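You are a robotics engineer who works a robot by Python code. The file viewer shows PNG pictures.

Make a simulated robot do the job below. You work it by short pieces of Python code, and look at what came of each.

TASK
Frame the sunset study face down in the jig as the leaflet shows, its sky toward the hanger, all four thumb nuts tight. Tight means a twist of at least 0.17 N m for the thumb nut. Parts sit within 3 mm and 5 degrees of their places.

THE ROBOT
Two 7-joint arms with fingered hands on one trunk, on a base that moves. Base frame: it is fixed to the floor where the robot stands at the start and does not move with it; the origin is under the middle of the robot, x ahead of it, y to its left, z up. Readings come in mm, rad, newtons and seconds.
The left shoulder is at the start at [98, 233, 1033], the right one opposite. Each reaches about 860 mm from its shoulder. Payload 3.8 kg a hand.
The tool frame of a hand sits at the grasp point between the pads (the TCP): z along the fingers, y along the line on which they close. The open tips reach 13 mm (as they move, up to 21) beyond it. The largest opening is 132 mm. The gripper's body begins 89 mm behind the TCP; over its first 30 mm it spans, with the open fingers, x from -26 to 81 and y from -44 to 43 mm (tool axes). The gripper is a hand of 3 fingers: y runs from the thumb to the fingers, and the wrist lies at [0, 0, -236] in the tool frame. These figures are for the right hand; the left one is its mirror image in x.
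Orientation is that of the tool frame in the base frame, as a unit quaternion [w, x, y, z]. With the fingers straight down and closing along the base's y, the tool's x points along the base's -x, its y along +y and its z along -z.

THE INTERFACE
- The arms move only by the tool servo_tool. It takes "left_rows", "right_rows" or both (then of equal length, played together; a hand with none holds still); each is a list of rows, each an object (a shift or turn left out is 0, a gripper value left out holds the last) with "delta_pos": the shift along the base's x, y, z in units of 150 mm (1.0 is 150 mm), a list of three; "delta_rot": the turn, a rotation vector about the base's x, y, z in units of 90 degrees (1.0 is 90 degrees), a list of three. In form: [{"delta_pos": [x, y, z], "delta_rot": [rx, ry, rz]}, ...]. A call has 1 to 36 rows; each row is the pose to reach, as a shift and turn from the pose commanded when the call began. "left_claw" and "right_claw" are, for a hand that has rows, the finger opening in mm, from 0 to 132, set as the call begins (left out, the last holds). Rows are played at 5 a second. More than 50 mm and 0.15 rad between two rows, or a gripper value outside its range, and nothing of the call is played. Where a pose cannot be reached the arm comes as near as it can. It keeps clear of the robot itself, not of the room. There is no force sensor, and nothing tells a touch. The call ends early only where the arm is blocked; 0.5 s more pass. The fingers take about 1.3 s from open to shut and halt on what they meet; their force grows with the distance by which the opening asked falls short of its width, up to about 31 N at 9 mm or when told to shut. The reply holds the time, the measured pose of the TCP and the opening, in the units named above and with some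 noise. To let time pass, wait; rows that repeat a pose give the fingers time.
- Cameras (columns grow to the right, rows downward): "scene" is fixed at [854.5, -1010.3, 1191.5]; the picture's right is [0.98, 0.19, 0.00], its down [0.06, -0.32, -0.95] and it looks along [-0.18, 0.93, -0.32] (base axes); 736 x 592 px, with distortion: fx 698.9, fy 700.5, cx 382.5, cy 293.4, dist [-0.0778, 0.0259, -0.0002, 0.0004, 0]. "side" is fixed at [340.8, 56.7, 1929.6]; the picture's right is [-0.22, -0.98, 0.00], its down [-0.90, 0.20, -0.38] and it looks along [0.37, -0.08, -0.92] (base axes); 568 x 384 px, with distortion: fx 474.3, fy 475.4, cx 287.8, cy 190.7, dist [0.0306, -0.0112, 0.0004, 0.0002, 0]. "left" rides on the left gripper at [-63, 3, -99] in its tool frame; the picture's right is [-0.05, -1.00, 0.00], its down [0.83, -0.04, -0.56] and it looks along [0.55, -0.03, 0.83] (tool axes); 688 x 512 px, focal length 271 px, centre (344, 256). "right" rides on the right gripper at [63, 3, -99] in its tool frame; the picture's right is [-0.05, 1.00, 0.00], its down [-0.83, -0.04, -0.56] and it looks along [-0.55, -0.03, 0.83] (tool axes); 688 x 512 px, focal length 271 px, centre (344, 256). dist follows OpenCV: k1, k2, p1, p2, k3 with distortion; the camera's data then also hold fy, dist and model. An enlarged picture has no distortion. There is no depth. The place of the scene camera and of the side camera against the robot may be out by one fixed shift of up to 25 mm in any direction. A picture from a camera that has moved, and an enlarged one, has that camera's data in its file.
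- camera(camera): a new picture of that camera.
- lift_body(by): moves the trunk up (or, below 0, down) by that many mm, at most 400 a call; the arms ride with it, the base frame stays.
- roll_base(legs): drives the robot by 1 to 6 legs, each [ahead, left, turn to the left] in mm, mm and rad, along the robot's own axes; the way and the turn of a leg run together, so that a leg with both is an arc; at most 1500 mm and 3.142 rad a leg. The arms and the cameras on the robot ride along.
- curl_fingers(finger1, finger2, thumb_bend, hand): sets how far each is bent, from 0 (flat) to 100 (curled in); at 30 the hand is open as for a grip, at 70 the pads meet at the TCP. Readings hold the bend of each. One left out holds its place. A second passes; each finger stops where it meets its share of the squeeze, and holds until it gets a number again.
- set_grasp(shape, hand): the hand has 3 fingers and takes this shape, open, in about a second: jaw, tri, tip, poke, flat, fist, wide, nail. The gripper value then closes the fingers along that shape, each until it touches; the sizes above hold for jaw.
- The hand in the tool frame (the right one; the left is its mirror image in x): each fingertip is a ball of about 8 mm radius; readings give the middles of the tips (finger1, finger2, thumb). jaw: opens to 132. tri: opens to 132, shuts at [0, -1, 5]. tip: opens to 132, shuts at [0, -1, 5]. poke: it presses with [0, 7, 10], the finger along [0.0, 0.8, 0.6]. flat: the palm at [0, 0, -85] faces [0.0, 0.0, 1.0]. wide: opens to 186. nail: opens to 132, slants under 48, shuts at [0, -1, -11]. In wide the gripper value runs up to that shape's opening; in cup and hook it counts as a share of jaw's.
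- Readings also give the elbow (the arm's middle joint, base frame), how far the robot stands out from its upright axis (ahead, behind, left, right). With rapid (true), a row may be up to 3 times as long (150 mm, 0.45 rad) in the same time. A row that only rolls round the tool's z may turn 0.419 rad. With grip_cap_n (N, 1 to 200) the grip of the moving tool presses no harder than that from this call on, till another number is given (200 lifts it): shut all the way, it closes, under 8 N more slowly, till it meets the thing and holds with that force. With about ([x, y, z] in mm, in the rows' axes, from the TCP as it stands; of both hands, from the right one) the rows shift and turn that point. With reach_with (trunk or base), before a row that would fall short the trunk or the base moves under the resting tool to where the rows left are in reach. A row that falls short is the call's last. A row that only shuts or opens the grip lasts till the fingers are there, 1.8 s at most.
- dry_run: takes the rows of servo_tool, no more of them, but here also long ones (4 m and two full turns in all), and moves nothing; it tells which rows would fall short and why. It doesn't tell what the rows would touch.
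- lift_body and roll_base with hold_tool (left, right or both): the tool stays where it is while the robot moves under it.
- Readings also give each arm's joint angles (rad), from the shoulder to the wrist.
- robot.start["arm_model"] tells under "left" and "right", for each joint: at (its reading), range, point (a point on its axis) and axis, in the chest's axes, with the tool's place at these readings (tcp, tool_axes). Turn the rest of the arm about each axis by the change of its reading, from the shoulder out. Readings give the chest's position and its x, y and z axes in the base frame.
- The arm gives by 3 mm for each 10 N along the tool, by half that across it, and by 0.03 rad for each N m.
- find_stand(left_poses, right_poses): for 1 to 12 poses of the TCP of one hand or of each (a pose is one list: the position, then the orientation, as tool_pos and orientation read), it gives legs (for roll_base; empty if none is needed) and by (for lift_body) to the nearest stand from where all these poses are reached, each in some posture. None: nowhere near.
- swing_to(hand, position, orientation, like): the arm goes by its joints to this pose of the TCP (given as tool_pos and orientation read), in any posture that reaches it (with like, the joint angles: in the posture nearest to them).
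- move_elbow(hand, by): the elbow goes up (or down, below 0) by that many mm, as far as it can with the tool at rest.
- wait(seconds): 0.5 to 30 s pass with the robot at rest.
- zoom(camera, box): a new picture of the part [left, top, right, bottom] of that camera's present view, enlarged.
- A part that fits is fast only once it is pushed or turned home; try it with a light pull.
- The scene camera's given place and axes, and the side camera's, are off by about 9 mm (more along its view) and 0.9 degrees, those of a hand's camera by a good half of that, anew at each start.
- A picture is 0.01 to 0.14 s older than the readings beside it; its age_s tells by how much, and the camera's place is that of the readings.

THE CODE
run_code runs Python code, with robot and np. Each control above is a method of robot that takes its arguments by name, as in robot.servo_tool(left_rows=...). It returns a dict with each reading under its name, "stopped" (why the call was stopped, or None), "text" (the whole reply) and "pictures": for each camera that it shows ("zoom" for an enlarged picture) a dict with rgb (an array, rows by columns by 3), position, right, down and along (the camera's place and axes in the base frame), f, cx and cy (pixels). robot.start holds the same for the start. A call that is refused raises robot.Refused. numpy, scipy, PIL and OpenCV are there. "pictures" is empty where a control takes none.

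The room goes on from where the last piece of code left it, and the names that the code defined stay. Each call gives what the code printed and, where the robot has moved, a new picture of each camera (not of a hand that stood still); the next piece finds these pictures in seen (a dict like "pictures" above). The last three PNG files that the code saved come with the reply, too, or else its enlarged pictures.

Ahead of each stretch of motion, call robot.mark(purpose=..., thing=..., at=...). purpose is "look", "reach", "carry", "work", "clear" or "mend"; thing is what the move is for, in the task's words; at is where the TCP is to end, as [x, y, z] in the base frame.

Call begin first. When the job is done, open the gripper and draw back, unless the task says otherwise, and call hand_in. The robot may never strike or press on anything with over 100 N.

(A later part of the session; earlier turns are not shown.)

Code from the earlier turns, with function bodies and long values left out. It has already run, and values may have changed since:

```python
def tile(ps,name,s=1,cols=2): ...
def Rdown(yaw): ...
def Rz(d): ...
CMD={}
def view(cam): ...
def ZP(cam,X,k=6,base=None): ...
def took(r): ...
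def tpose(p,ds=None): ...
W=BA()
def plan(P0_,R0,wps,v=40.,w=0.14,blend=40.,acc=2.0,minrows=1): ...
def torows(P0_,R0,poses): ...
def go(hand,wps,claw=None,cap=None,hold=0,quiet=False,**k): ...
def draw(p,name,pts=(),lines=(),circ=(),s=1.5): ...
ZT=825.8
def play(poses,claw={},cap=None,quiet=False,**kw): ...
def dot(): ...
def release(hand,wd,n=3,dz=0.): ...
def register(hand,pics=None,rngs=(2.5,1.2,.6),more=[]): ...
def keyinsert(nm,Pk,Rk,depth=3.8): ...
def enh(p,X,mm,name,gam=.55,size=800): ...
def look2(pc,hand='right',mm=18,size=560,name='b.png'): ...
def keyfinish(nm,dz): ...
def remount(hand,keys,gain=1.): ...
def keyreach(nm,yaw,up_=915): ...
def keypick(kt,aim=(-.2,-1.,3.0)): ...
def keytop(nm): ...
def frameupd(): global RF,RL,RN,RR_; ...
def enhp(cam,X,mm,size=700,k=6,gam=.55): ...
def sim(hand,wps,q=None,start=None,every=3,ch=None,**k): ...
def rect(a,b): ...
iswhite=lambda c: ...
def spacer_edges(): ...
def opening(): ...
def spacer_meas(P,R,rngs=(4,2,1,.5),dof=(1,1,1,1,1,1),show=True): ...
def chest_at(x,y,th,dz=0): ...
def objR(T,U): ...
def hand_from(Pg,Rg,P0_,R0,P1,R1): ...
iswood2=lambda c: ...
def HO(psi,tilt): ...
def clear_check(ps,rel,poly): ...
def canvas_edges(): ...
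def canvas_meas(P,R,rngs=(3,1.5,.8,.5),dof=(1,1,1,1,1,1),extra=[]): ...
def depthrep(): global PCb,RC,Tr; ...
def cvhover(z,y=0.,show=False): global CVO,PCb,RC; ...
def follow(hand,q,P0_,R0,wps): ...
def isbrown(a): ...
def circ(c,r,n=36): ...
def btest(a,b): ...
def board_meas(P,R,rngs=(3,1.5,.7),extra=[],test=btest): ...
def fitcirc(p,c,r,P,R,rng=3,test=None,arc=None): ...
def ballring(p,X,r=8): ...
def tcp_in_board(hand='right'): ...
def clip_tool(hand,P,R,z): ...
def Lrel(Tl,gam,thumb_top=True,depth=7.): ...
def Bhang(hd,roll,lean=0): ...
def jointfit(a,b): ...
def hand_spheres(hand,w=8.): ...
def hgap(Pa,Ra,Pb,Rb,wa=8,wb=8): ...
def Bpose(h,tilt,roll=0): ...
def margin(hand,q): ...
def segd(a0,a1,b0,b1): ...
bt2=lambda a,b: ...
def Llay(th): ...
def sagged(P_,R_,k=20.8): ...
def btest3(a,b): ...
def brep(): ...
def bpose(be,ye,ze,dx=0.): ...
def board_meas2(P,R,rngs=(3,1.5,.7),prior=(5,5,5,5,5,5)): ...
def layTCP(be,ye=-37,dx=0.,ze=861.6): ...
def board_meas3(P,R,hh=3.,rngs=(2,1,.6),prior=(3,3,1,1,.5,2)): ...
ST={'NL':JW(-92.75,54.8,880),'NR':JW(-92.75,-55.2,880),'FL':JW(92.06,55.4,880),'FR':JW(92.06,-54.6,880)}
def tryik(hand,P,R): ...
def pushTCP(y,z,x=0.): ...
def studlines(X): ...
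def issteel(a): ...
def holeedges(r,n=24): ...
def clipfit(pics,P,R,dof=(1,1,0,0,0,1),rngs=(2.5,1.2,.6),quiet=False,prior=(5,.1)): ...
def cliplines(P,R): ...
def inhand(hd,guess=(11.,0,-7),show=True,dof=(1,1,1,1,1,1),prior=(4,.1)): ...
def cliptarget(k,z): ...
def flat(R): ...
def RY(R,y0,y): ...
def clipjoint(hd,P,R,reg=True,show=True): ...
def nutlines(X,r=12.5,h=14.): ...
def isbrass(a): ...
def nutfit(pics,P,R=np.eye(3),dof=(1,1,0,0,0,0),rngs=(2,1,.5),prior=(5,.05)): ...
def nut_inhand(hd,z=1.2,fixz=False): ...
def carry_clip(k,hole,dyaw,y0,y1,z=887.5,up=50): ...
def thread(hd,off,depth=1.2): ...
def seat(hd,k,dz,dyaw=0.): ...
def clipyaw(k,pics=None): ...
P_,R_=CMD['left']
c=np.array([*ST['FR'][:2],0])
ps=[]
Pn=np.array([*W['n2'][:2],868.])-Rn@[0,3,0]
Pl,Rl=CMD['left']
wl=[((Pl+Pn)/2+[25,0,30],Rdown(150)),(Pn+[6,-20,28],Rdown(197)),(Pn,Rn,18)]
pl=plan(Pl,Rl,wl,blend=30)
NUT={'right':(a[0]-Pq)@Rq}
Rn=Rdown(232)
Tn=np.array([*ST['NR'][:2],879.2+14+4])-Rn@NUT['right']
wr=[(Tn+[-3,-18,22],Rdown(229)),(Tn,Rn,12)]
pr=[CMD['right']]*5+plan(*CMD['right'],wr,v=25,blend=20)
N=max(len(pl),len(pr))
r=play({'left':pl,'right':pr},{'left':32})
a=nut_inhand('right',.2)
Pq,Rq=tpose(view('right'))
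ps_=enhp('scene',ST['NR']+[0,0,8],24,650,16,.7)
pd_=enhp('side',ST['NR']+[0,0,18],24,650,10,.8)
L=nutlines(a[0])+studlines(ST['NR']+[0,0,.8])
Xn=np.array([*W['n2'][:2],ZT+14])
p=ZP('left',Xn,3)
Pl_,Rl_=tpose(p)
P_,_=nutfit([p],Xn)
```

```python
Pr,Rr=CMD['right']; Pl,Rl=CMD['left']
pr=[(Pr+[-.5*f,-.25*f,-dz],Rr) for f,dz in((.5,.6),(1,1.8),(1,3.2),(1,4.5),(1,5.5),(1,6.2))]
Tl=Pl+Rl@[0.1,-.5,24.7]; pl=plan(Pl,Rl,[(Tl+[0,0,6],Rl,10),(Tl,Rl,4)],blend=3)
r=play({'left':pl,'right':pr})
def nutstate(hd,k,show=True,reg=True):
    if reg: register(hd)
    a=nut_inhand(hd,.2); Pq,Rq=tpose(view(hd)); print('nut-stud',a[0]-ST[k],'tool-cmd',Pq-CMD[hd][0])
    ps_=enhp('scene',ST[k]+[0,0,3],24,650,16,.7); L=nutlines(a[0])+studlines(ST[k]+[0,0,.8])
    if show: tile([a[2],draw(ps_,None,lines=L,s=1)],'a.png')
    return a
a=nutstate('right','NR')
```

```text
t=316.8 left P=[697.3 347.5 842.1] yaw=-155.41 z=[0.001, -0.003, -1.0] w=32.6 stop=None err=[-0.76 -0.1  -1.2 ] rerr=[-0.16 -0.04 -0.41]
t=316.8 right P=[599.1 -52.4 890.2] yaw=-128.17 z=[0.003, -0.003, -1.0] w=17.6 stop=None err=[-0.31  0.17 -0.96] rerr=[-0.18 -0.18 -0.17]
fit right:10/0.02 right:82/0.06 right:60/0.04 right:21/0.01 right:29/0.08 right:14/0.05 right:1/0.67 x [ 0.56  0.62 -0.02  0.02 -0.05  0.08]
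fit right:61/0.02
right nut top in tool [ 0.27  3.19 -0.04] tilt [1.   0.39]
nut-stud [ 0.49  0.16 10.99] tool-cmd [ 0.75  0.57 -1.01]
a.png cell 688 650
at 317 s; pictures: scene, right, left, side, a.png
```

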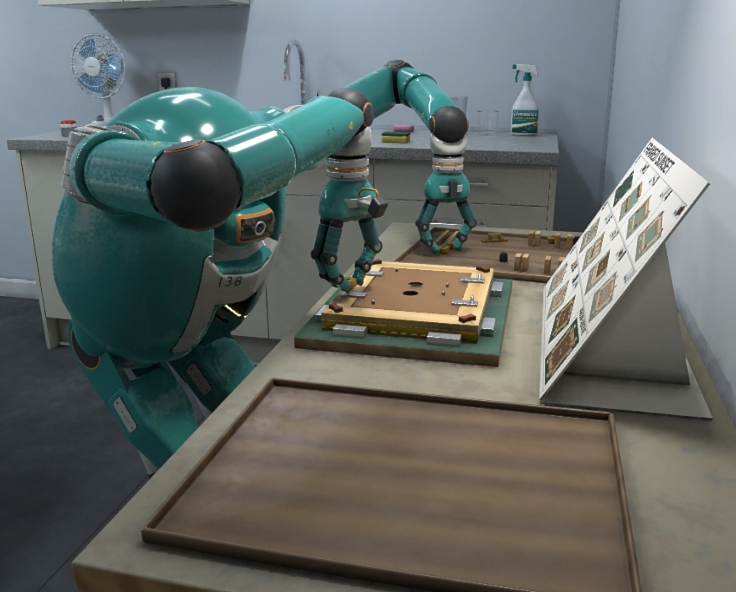

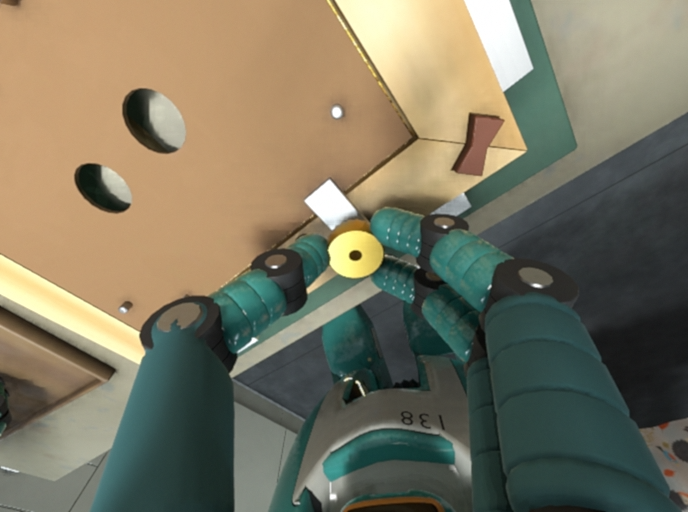

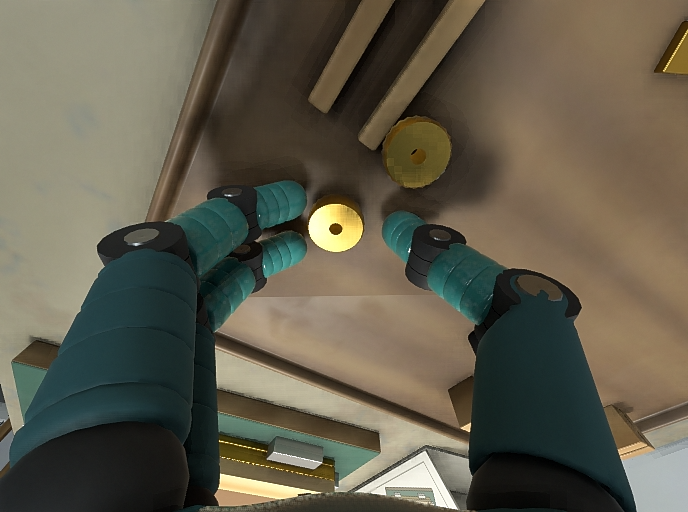

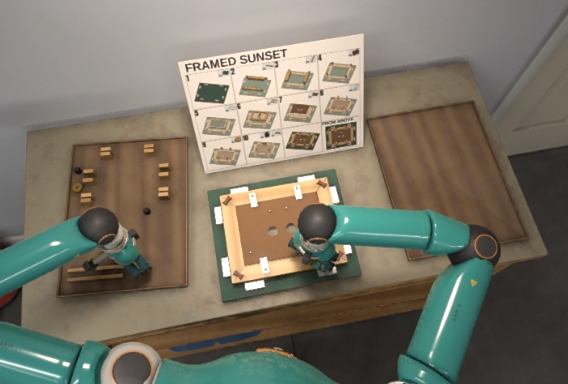

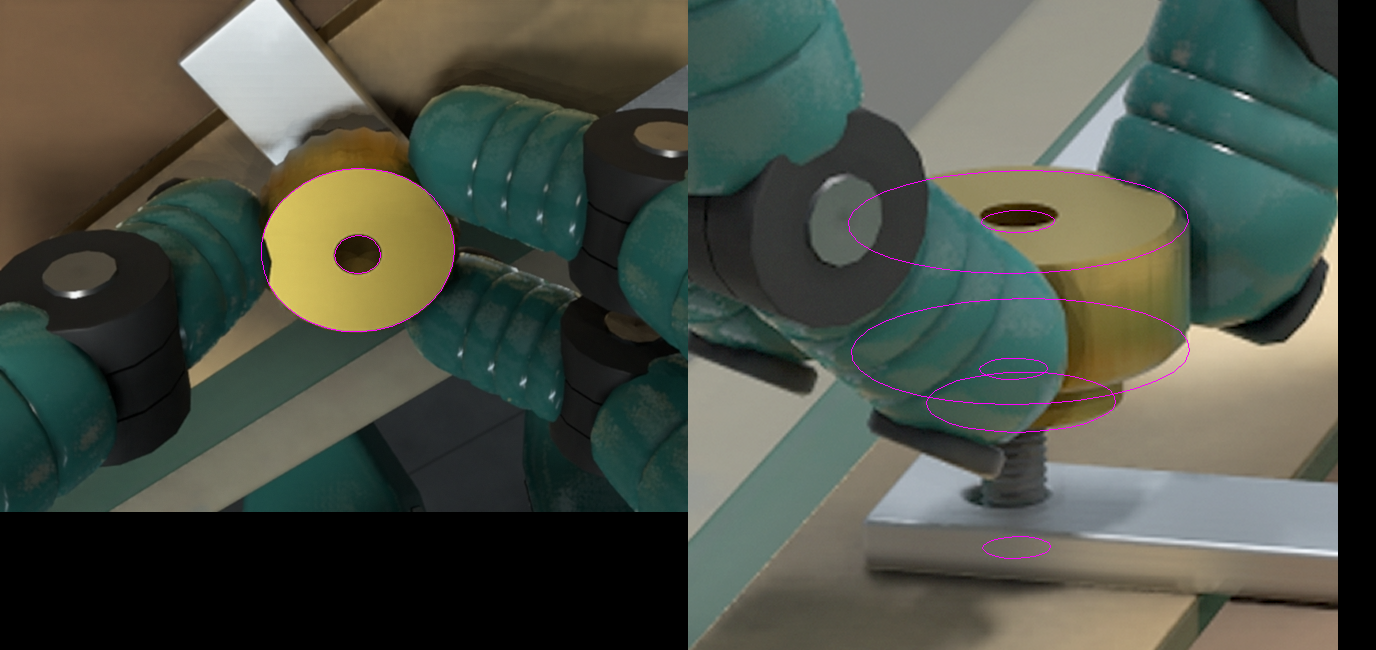

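```python
Pr,Rr=CMD['right']; Pl,Rl=CMD['left']
pr=[(Pr+[-.4*f,-.15*f,-dz],Rr) for f,dz in((.5,.4),(1,1.),(1,1.7),(1,2.3),(1,2.6))]
r=play({'left':[(Pl+[0,0,-1.],Rl)]*5,'right':pr},{'left':0},9)
print(r['left_fingertips'],r['right_fingertips'])
a=nutstate('right','NR'); b=nut_inhand('left',.5)
```

```text
t=318.0 left P=[697.8 346.7 840.2] yaw=-155.41 z=[0.001, -0.003, -1.0] w=16.9 stop=None err=[-0.26 -0.9  -2.1 ] rerr=[-0.16 -0.04 -0.41]
t=318.0 right P=[598.6 -52.4 887.9] yaw=-128.28 z=[0.003, -0.003, -1.0] w=17.6 stop=None err=[-0.41  0.32 -0.66] rerr=[-0.18 -0.18 -0.28]
[[-12.7, 16.3, 5.6], [11.7, 16.9, 4.8], [-0.3, -17.0, 3.9]] [[12.2, 16.8, 4.9], [-11.3, 15.0, 3.9], [-0.2, -16.5, 4.6]]
fit right:8/0.02 right:82/0.06 right:61/0.03 right:18/0.01 right:28/0.07 right:13/0.02 x [ 0.6   0.64  0.1   0.12 -0.    0.09]
fit right:61/0.02
right nut top in tool [ 0.26  3.19 -0.02] tilt [1.02 0.38]
nut-stud [-0.12 -0.04  8.9 ] tool-cmd [ 0.55  0.51 -0.48]
a.png cell 688 650
fit left:61/0.02
left nut top in tool [0.29 1.81 1.29] tilt [-0.    0.51]
at 318 s; pictures: scene, left, side, a.png
```

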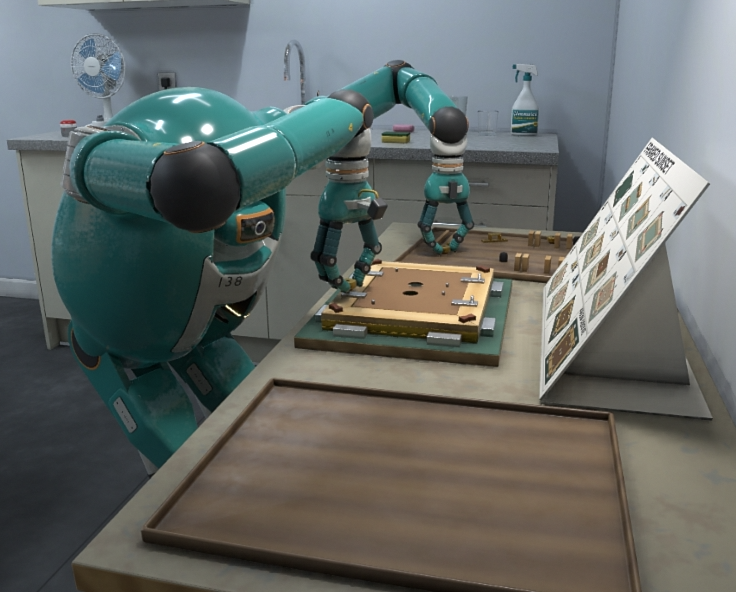

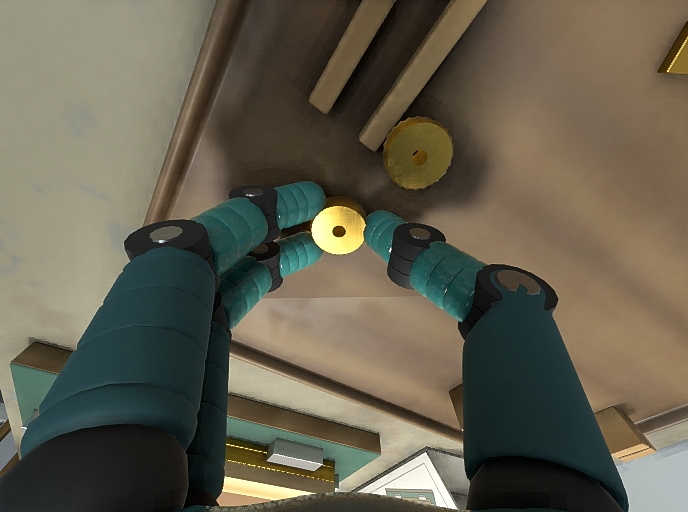

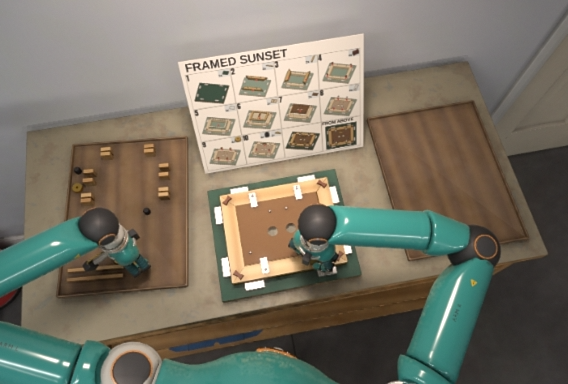

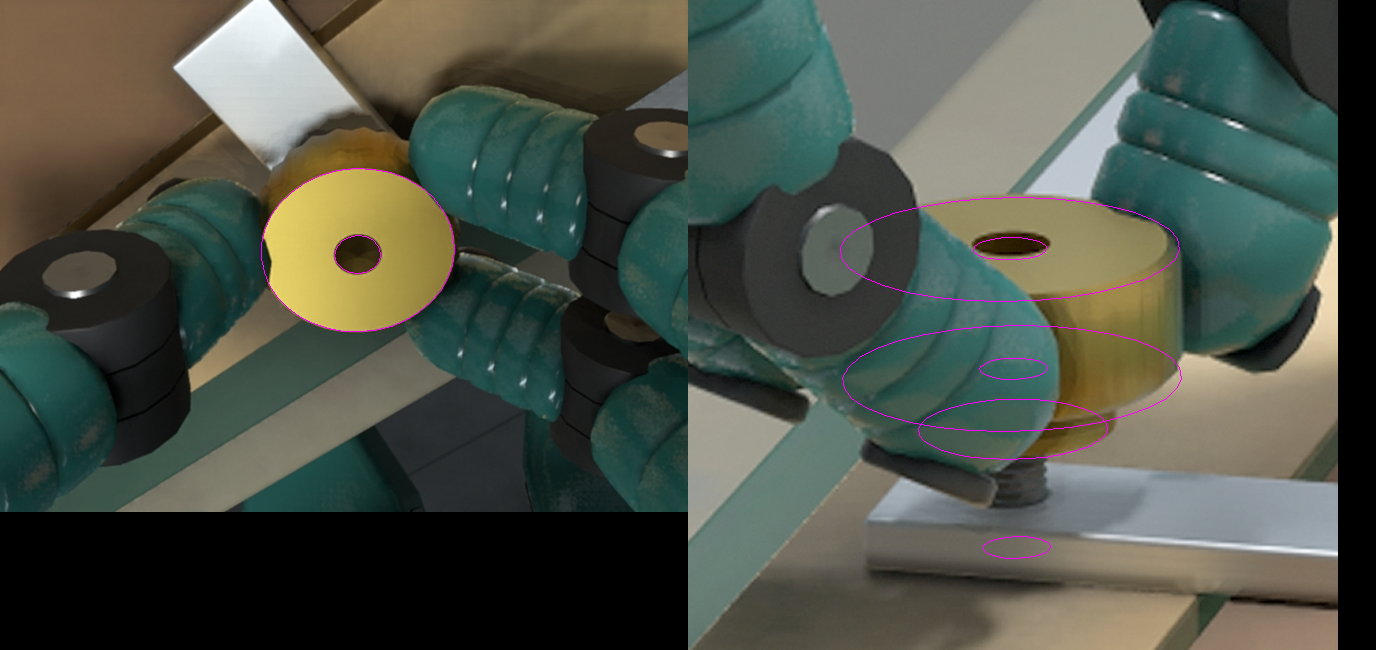

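```python
Pr,Rr=CMD['right']; Pl,Rl=CMD['left']
robot.mark(purpose='work',thing='thumb nut',at=(Pr-[0,0,1.3]).tolist())
r=play({'left':[(Pl+[0,0,dz],Rl) for dz in(6,18,32)],'right':[(Pr+[0.1,0,-dz],Rr) for dz in(.5,1.,1.3)]})
print(r['left_fingertips'],r['right_fingertips'])
a=nutstate('right','NR'); b=nut_inhand('left',.5)
```

```text
t=319.0 left P=[697.9 348.8 872.5] yaw=-155.41 z=[0.001, -0.003, -1.0] w=16.9 stop=None err=[-0.16  1.2  -1.8 ] rerr=[-0.16 -0.04 -0.41]
t=319.0 right P=[598.5 -53.4 884.8] yaw=-128.28 z=[0.003, -0.003, -1.0] w=17.6 stop=None err=[-0.61 -0.68 -2.46] rerr=[-0.18 -0.18 -0.28]
[[-12.7, 16.3, 5.6], [11.7, 16.9, 4.8], [-0.3, -17.0, 3.9]] [[12.2, 16.8, 4.9], [-11.3, 15.0, 3.9], [-0.2, -16.5, 4.6]]
fit right:5/0.01 right:81/0.09 right:64/0.04 right:20/0.04 right:28/0.10 right:13/0.01 right:2/0.21 x [ 0.94  0.72  0.31  0.13 -0.05  0.05]
fit right:61/0.01
right nut top in tool [0.2  3.13 0.05] tilt [ 0.42 -0.13]
nut-stud [-0.17  0.01  6.18] tool-cmd [ 0.42  0.46 -1.83]
a.png cell 688 650
fit left:61/0.02
left nut top in tool [0.28 1.81 1.29] tilt [0.08 0.52]
at 319 s; pictures: scene, left, side, a.png
```

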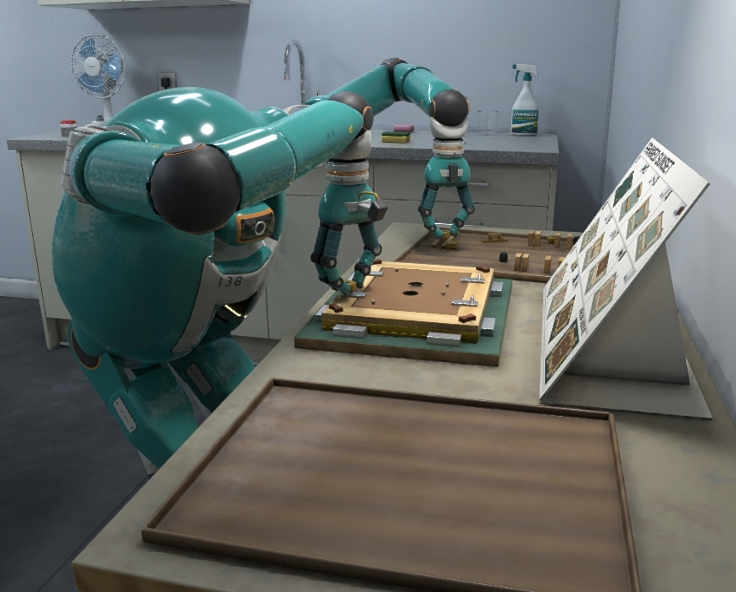

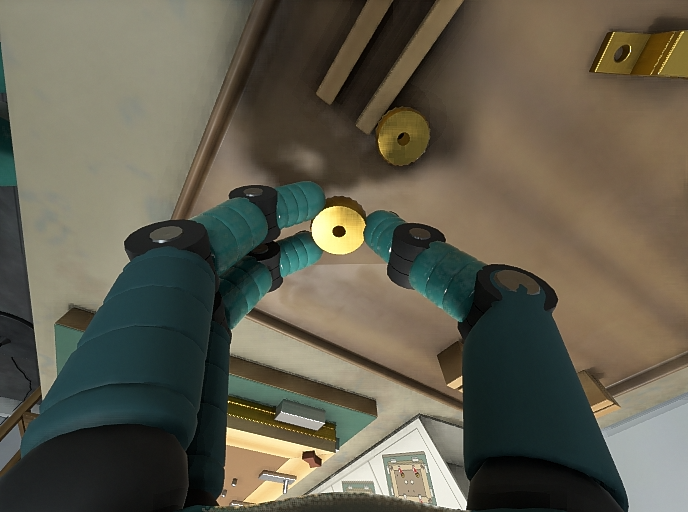

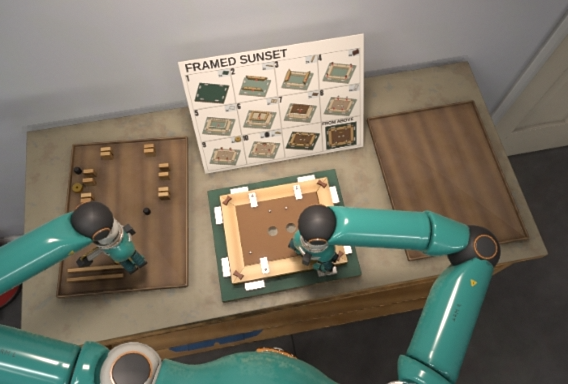

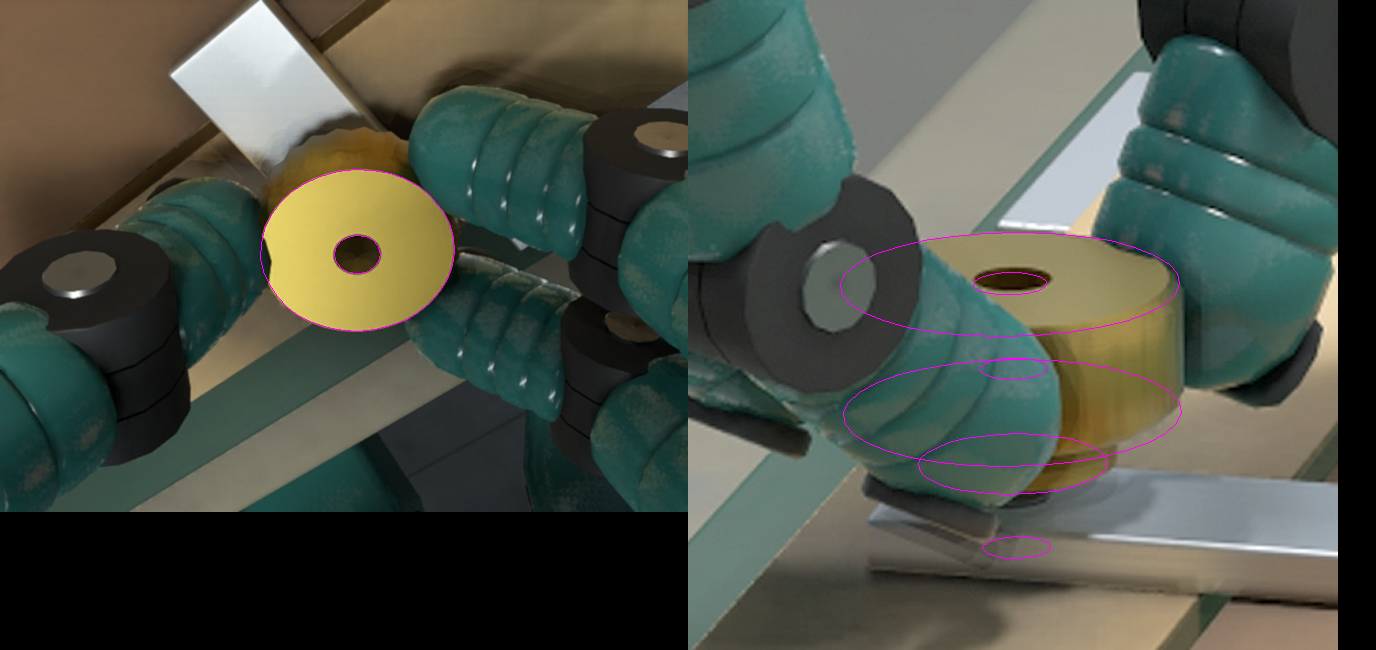

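```python
Pr,Rr=CMD['right']; Pl,Rl=CMD['left']
Pq,Rq=tpose(view('left')); NUT['left']=(b[0]-Pq)@Rq
Rn=Rdown(250); Tn=np.array([*ST['FL'][:2],879.2+14+5])-Rn@NUT['left']
wl=[(Pl+[8,-25,45],Rdown(208)),(Tn+[-5,30,26],Rdown(246)),(Tn,Rn,12)]; sim('left',wl,every=20)
pl=plan(Pl,Rl,wl,v=34,blend=25); pr=[(Pr+[0,0,dz],Rr) for dz in(0,0,.8,1.6)]
print(min(hgap(*p_,Pr,Rr,20,32)[0] for p_ in pl))
robot.mark(purpose='carry',thing='thumb nut',at=(Tn-[0,0,12]).tolist())
r=play({'left':pl,'right':pr},{'right':31})
def nut_free(hd,k,ztop):
    register(hd); X=np.array([*ST[k][:2],ztop]); ph=ZP(hd,X,3.5); ps_=enhp('scene',X-[0,0,5],24,650,16,1.)
    P_,R_=nutfit([ph,ps_],X,dof=(1,1,1,0,0,0),rngs=(2,1,.5)); Pq,Rq=tpose(ph)
    print(k,'nut off',(P_-ST[k])[:2],'top',P_[2].round(2),'gap',(P_[2]-882.85).round(2),'in tool',(P_-Pq)@Rq,'tool-cmd',Pq-CMD[hd][0])
    return P_,[draw(q,None,lines=nutlines(P_),s=1) for q in(ph,ps_)]
P_,im=nut_free('right','NR',885.3)
register('left'); b=nut_inhand('left',1.2); print('left nut-stud',b[0]-ST['FL'])
tile(im+[b[2],draw(enhp('scene',ST['FL']+[0,0,8],24,650,16,.7),None,lines=nutlines(b[0])+studlines(ST['FL']+[0,0,.8]),s=1)],'a.png')
```

```text
0 [ 1.77  2.01 -1.18  2.36 -1.28  1.43  1.58] 0.0 [ 549.86  599.77 1152.05]
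12 [ 2.07  0.98 -1.26  1.66 -1.42  1.65  2.72] 0.0 [ 736.02  346.12 1108.11]
104.5
t=322.1 left P=[785.7  51.  898. ] yaw=-110.39 z=[-0.001, -0.006, -1.0] w=16.8 stop=None err=[ 0.25 -1.51 -1.49] rerr=[-0.34  0.06 -0.39]
t=322.1 right P=[598.4 -52.5 887.9] yaw=-128.28 z=[0.003, -0.003, -1.0] w=30.4 stop=None err=[-0.71  0.22 -0.96] rerr=[-0.18 -0.18 -0.28]
fit right:4/0.08 right:82/0.12 right:70/0.04 right:17/0.05 right:28/0.08 right:29/0.01 right:8/0.19 x [ 0.83  1.02 -0.18 -0.02 -0.02  0.04]
fit right:64/0.04 scene:35/0.04
NR nut off [ 0.05 -0.07] top 885.77 gap 2.92 in tool [0.72 3.23 2.25] tool-cmd [ 0.28  0.79 -0.84]
fit left:46/0.09 left:66/0.09 left:54/0.19 left:16/0.02 left:42/0.18 x [ 0.48 -0.68 -0.42  0.03  0.01 -0.1 ]
fit left:48/0.03
left nut top in tool [0.28 1.78 1.17] tilt [0.12 0.95]
left nut-stud [ 0.51 -1.67 17.73]
a.png cell 688 650
at 322 s; pictures: scene, right, left, side, a.png
```

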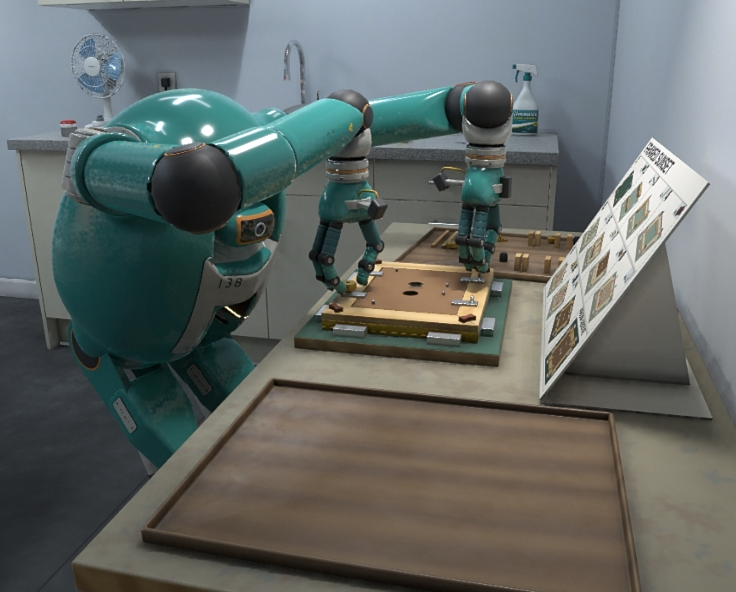

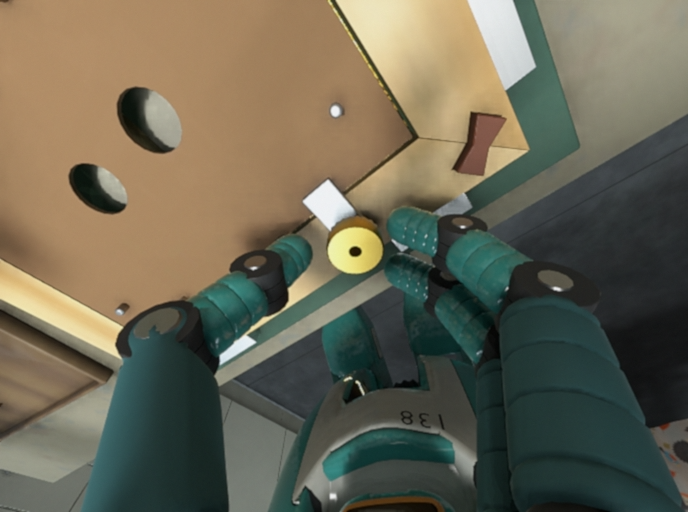

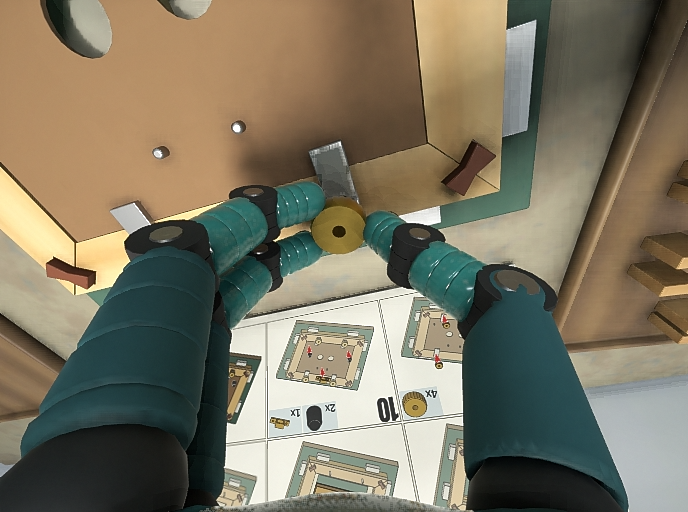

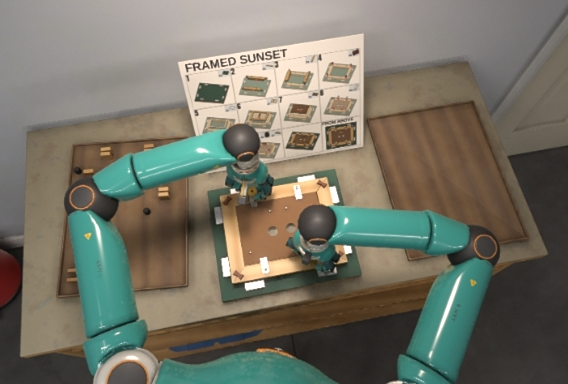

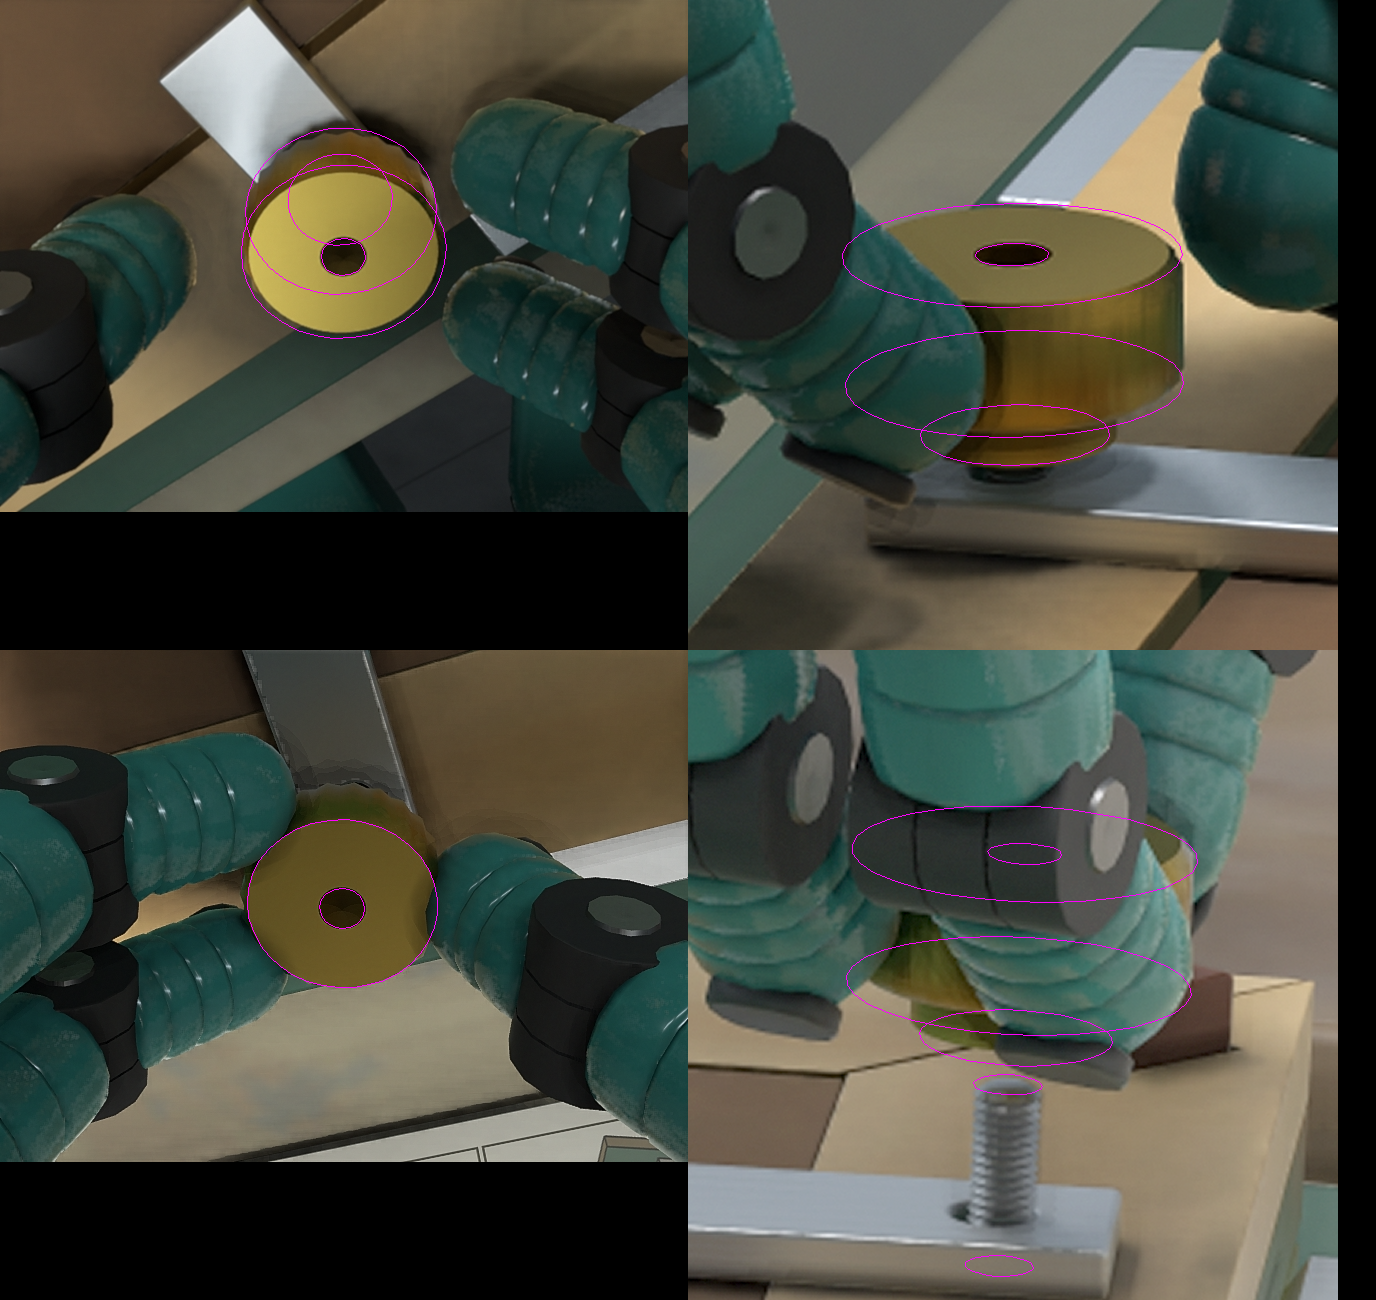

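```python
Pr,Rr=CMD['right']; Pl,Rl=CMD['left']
Tr=Pr+Rr@[.5,0,.7]; Tl=Pl+[-.2,1.6,-3.6]
robot.mark(purpose='work',thing='thumb nut',at=Tr.tolist())
r=play({'left':[(Pl+(Tl-Pl)*f,Rl) for f in(.4,.8,1,1,1)],'right':[(Tr,Rr)]*5},{'right':0},10)
print(r['right_fingertips'])
P_,im=nut_free('right','NR',885.7)
register('left'); b=nut_inhand('left',1.2); print('left nut-stud',b[0]-ST['FL'])
tile(im+[b[2],draw(enhp('scene',ST['FL']+[0,0,8],24,650,16,.7),None,lines=nutlines(b[0]+[-.3,.1,.95])+studlines(ST['FL']+[0,0,.8]),s=1)],'a.png')
def turnposes(hd,c,deg,dz=0.,w=.3,acc=2,dxy=(0,0)):
    P_,R_=CMD[hd]; N=int(np.ceil(abs(np.radians(deg))/w+acc)); tt=np.linspace(0,1,401); ea=min(.5,acc/N); sp=np.minimum(1,np.minimum(tt,1-tt)/ea); cs=np.concatenate([[0],np.cumsum(sp[1:]+sp[:-1])]); cs/=cs[-1]
    c=np.array([c[0],c[1],0.]); out=[]
    for f in np.interp(np.arange(1,N+1)/N,tt,cs): D=Rz(deg*f); out.append((c+D@(P_-c)+[dxy[0]*f,dxy[1]*f,dz*f],D@R_))
    return out
Pq,Rq=tpose(view('right')); cr=CMD['right'][0]+Rr@((P_-Pq)@Rq)
print(robot.dry_run(right_rows=torows(*CMD['right'],turnposes('right',cr,-320)))['text'])
```

```text
t=323.6 left P=[784.7  52.9 895.6] yaw=-110.04 z=[0.0, 0.002, -1.0] w=17.0 stop=None err=[-0.55 -1.21 -0.29] rerr=[ 0.11 -0.02 -0.04]
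t=323.6 right P=[597.9 -53.9 886.5] yaw=-128.17 z=[0.003, -0.003, -1.0] w=15.0 stop=None err=[-1.61 -0.88 -1.66] rerr=[-0.18 -0.18 -0.17]
[[12.8, 15.9, 4.9], [-11.1, 16.0, 5.9], [0.3, -17.0, 3.3]]
fit right:4/0.03 right:81/0.18 right:60/0.05 right:13/0.10 right:29/0.10 right:13/0.13 right:1/0.11 x [ 0.71  1.21  0.72  0.05 -0.28 -0.01]
fit right:59/0.05 scene:30/0.09
NR nut off [ 0.09 -0.08] top 885.73 gap 2.88 in tool [0.05 2.45 2.1 ] tool-cmd [-0.03  0.06 -0.33]
fit left:33/0.11 left:74/0.07 left:61/0.15 left:11/0.02 left:39/0.19 x [ 0.4  -0.74 -0.75 -0.    0.   -0.13]
fit left:48/0.03
left nut top in tool [0.09 1.7  0.67] tilt [-0.07  1.53]
left nut-stud [-0.21  0.49 14.78]
a.png cell 688 650
every row is in reach
right fingertips at the last pose, as now bent (base frame): [[610.0, -68.0, 882.0], [586.0, -69.0, 881.0], [597.0, -36.0, 883.0]]
at 324 s; pictures: scene, right, left, side, a.png
```

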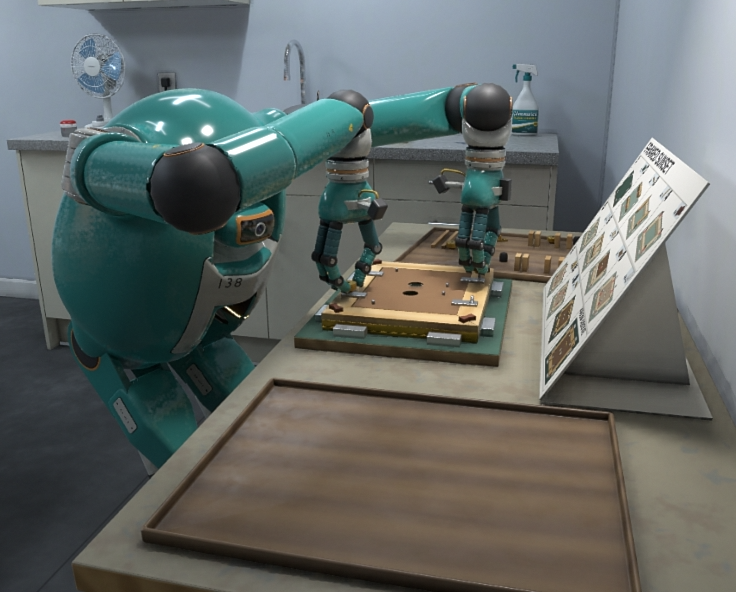

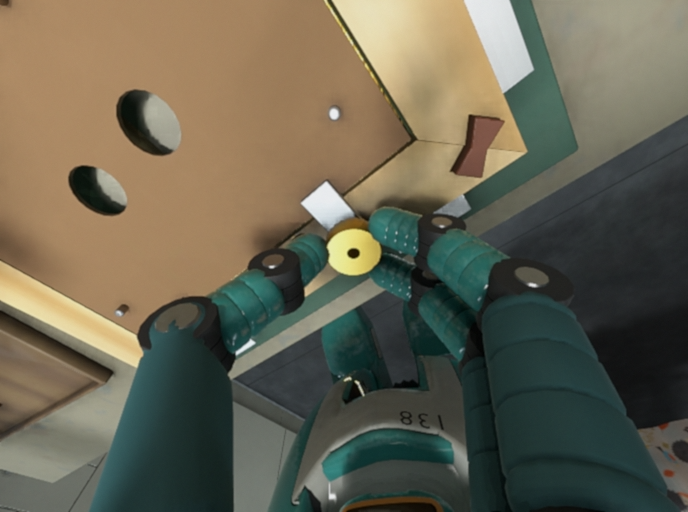

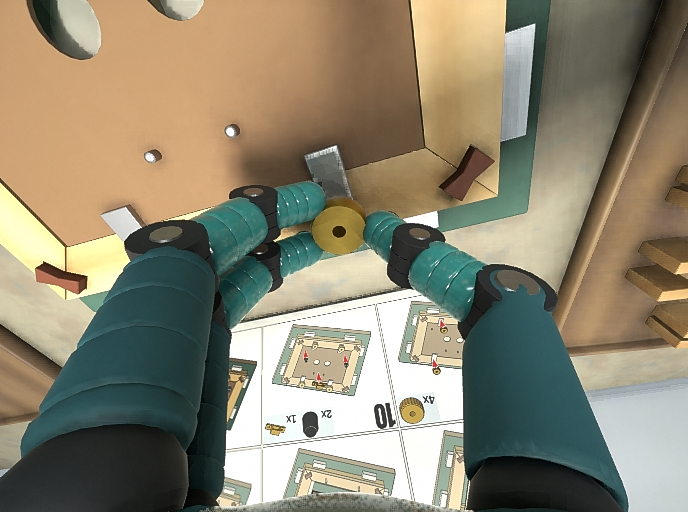

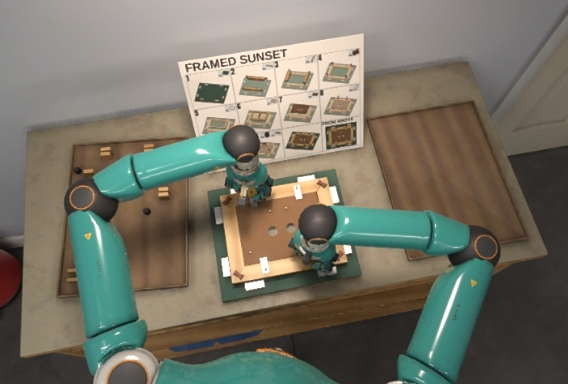

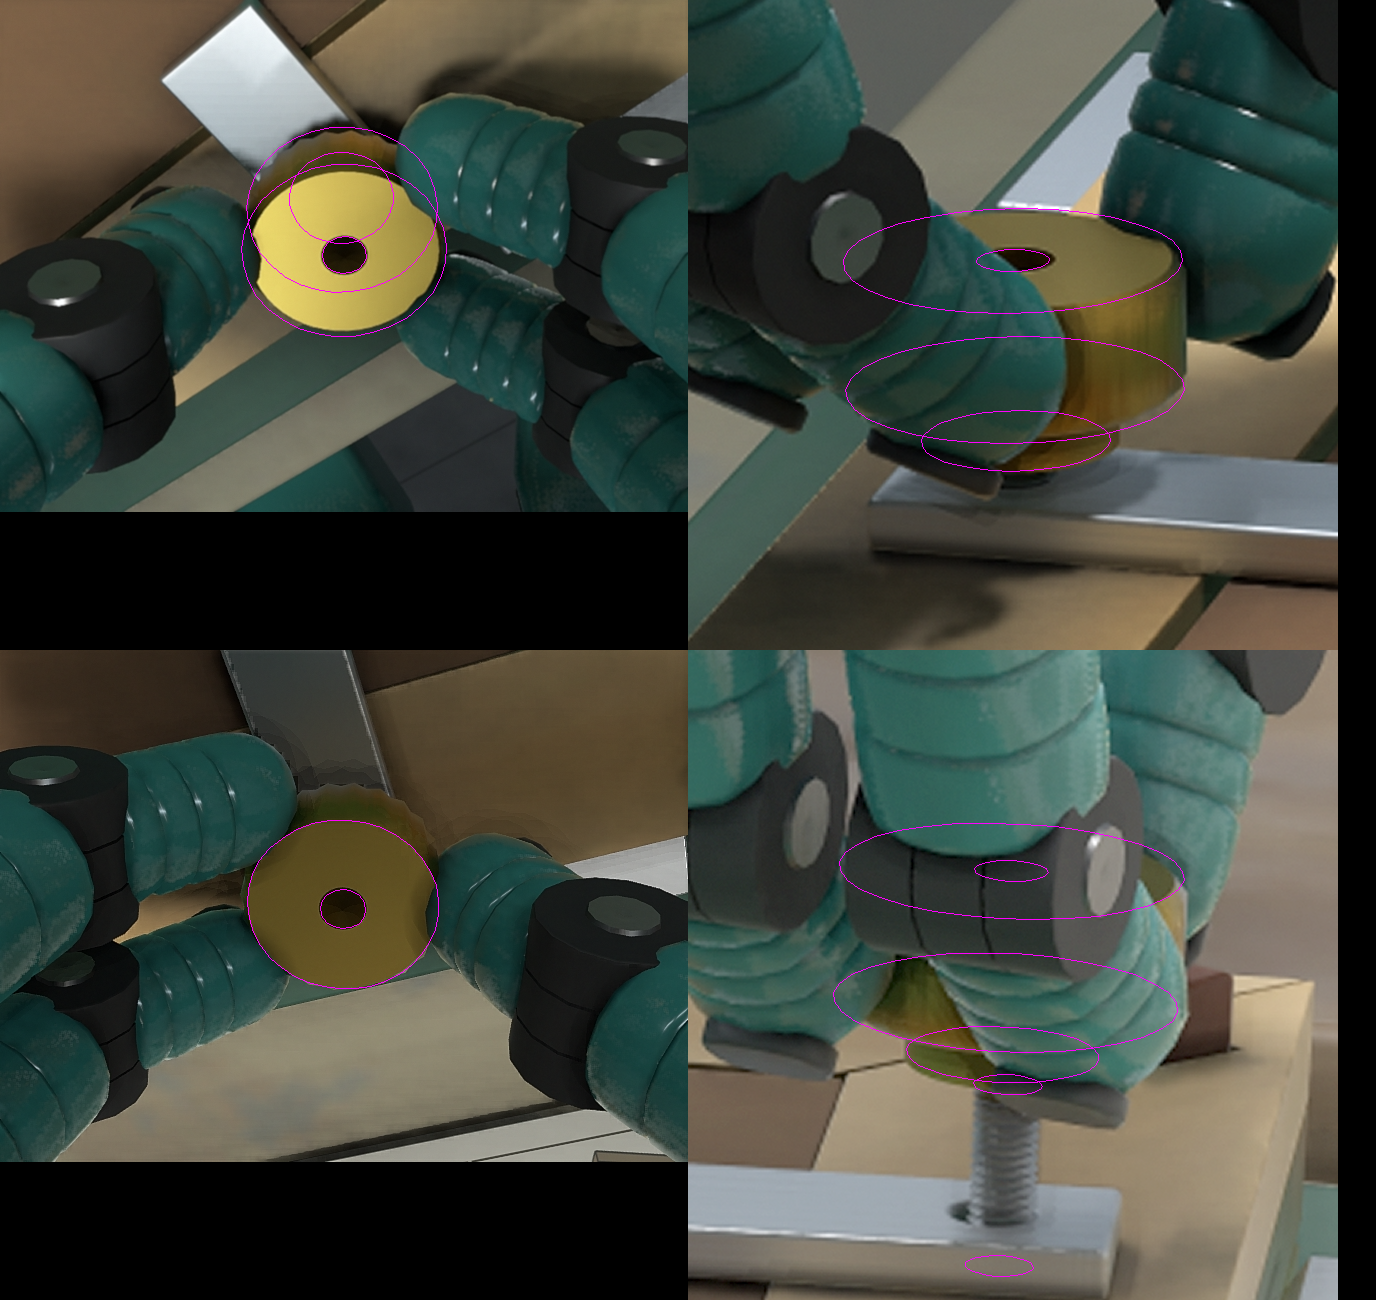

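```python
Pr,Rr=CMD['right']; Pl,Rl=CMD['left']
cr=Pr+Rr@[0.1,2.6,0]; pr=turnposes('right',cr,-160,-.5,w=.25)
pl=[(Pl+[.3*f,-.45*f,-dz],Rl) for f,dz in((.6,.3),(1,1),(1,2.2),(1,3.6),(1,5),(1,6.4),(1,7.6),(1,8.6),(1,9.1))]
try: r=play({'left':pl,'right':pr})
except robot.Refused as e: print('refused',e); r=play({'left':pl,'right':pr},rapid=True)
print(r['right_fingertips'],r['left_fingertips'])
P_,im=nut_free('right','NR',885.2); P2,im2=nut_free('left','FL',885.7)
tile(im+im2,'a.png')
```

```text
t=326.8 left P=[785.4  53.  885.8] yaw=-110.04 z=[0.0, 0.002, -1.0] w=17.0 stop=None err=[-0.15 -0.66 -0.99] rerr=[ 0.11 -0.02 -0.04]
t=326.8 right P=[596.9 -57.8 887.1] yaw=72.05 z=[-0.002, 0.002, -1.0] w=15.6 stop=None err=[-0.38 -0.16 -0.56] rerr=[0.13 0.1  0.05]
[[12.8, 15.9, 4.9], [-11.1, 16.0, 5.9], [-0.4, -16.2, 4.2]] [[-12.7, 16.3, 5.6], [12.5, 15.8, 4.3], [-0.6, -15.7, 3.6]]
fit right:40/0.09 right:60/0.07 right:97/0.06 right:156/0.11 right:29/0.02 right:31/0.18 right:17/0.12 right:37/0.13 right:18/0.15 x [ 0.37 -1.35 -0.25  0.11  0.05  0.1 ]
fit right:50/0.09 scene:34/0.07
NR nut off [ 0.05 -0.84] top 885.51 gap 2.66 in tool [0.45 3.01 1.46] tool-cmd [ 0.2  -1.05 -0.69]
fit left:15/0.03 left:71/0.05 left:57/0.10 left:13/0.03 left:41/0.07 left:5/0.20 x [ 0.21 -1.    0.3   0.27 -0.04 -0.33]
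fit left:58/0.09 scene:2/0.10
FL nut off [-0.3   0.08] top 885.99 gap 3.14 in tool [-0.1   1.65  0.18] tool-cmd [-0.09 -1.35 -0.61]
a.png cell 688 650
at 327 s; pictures: scene, right, left, side, a.png
```

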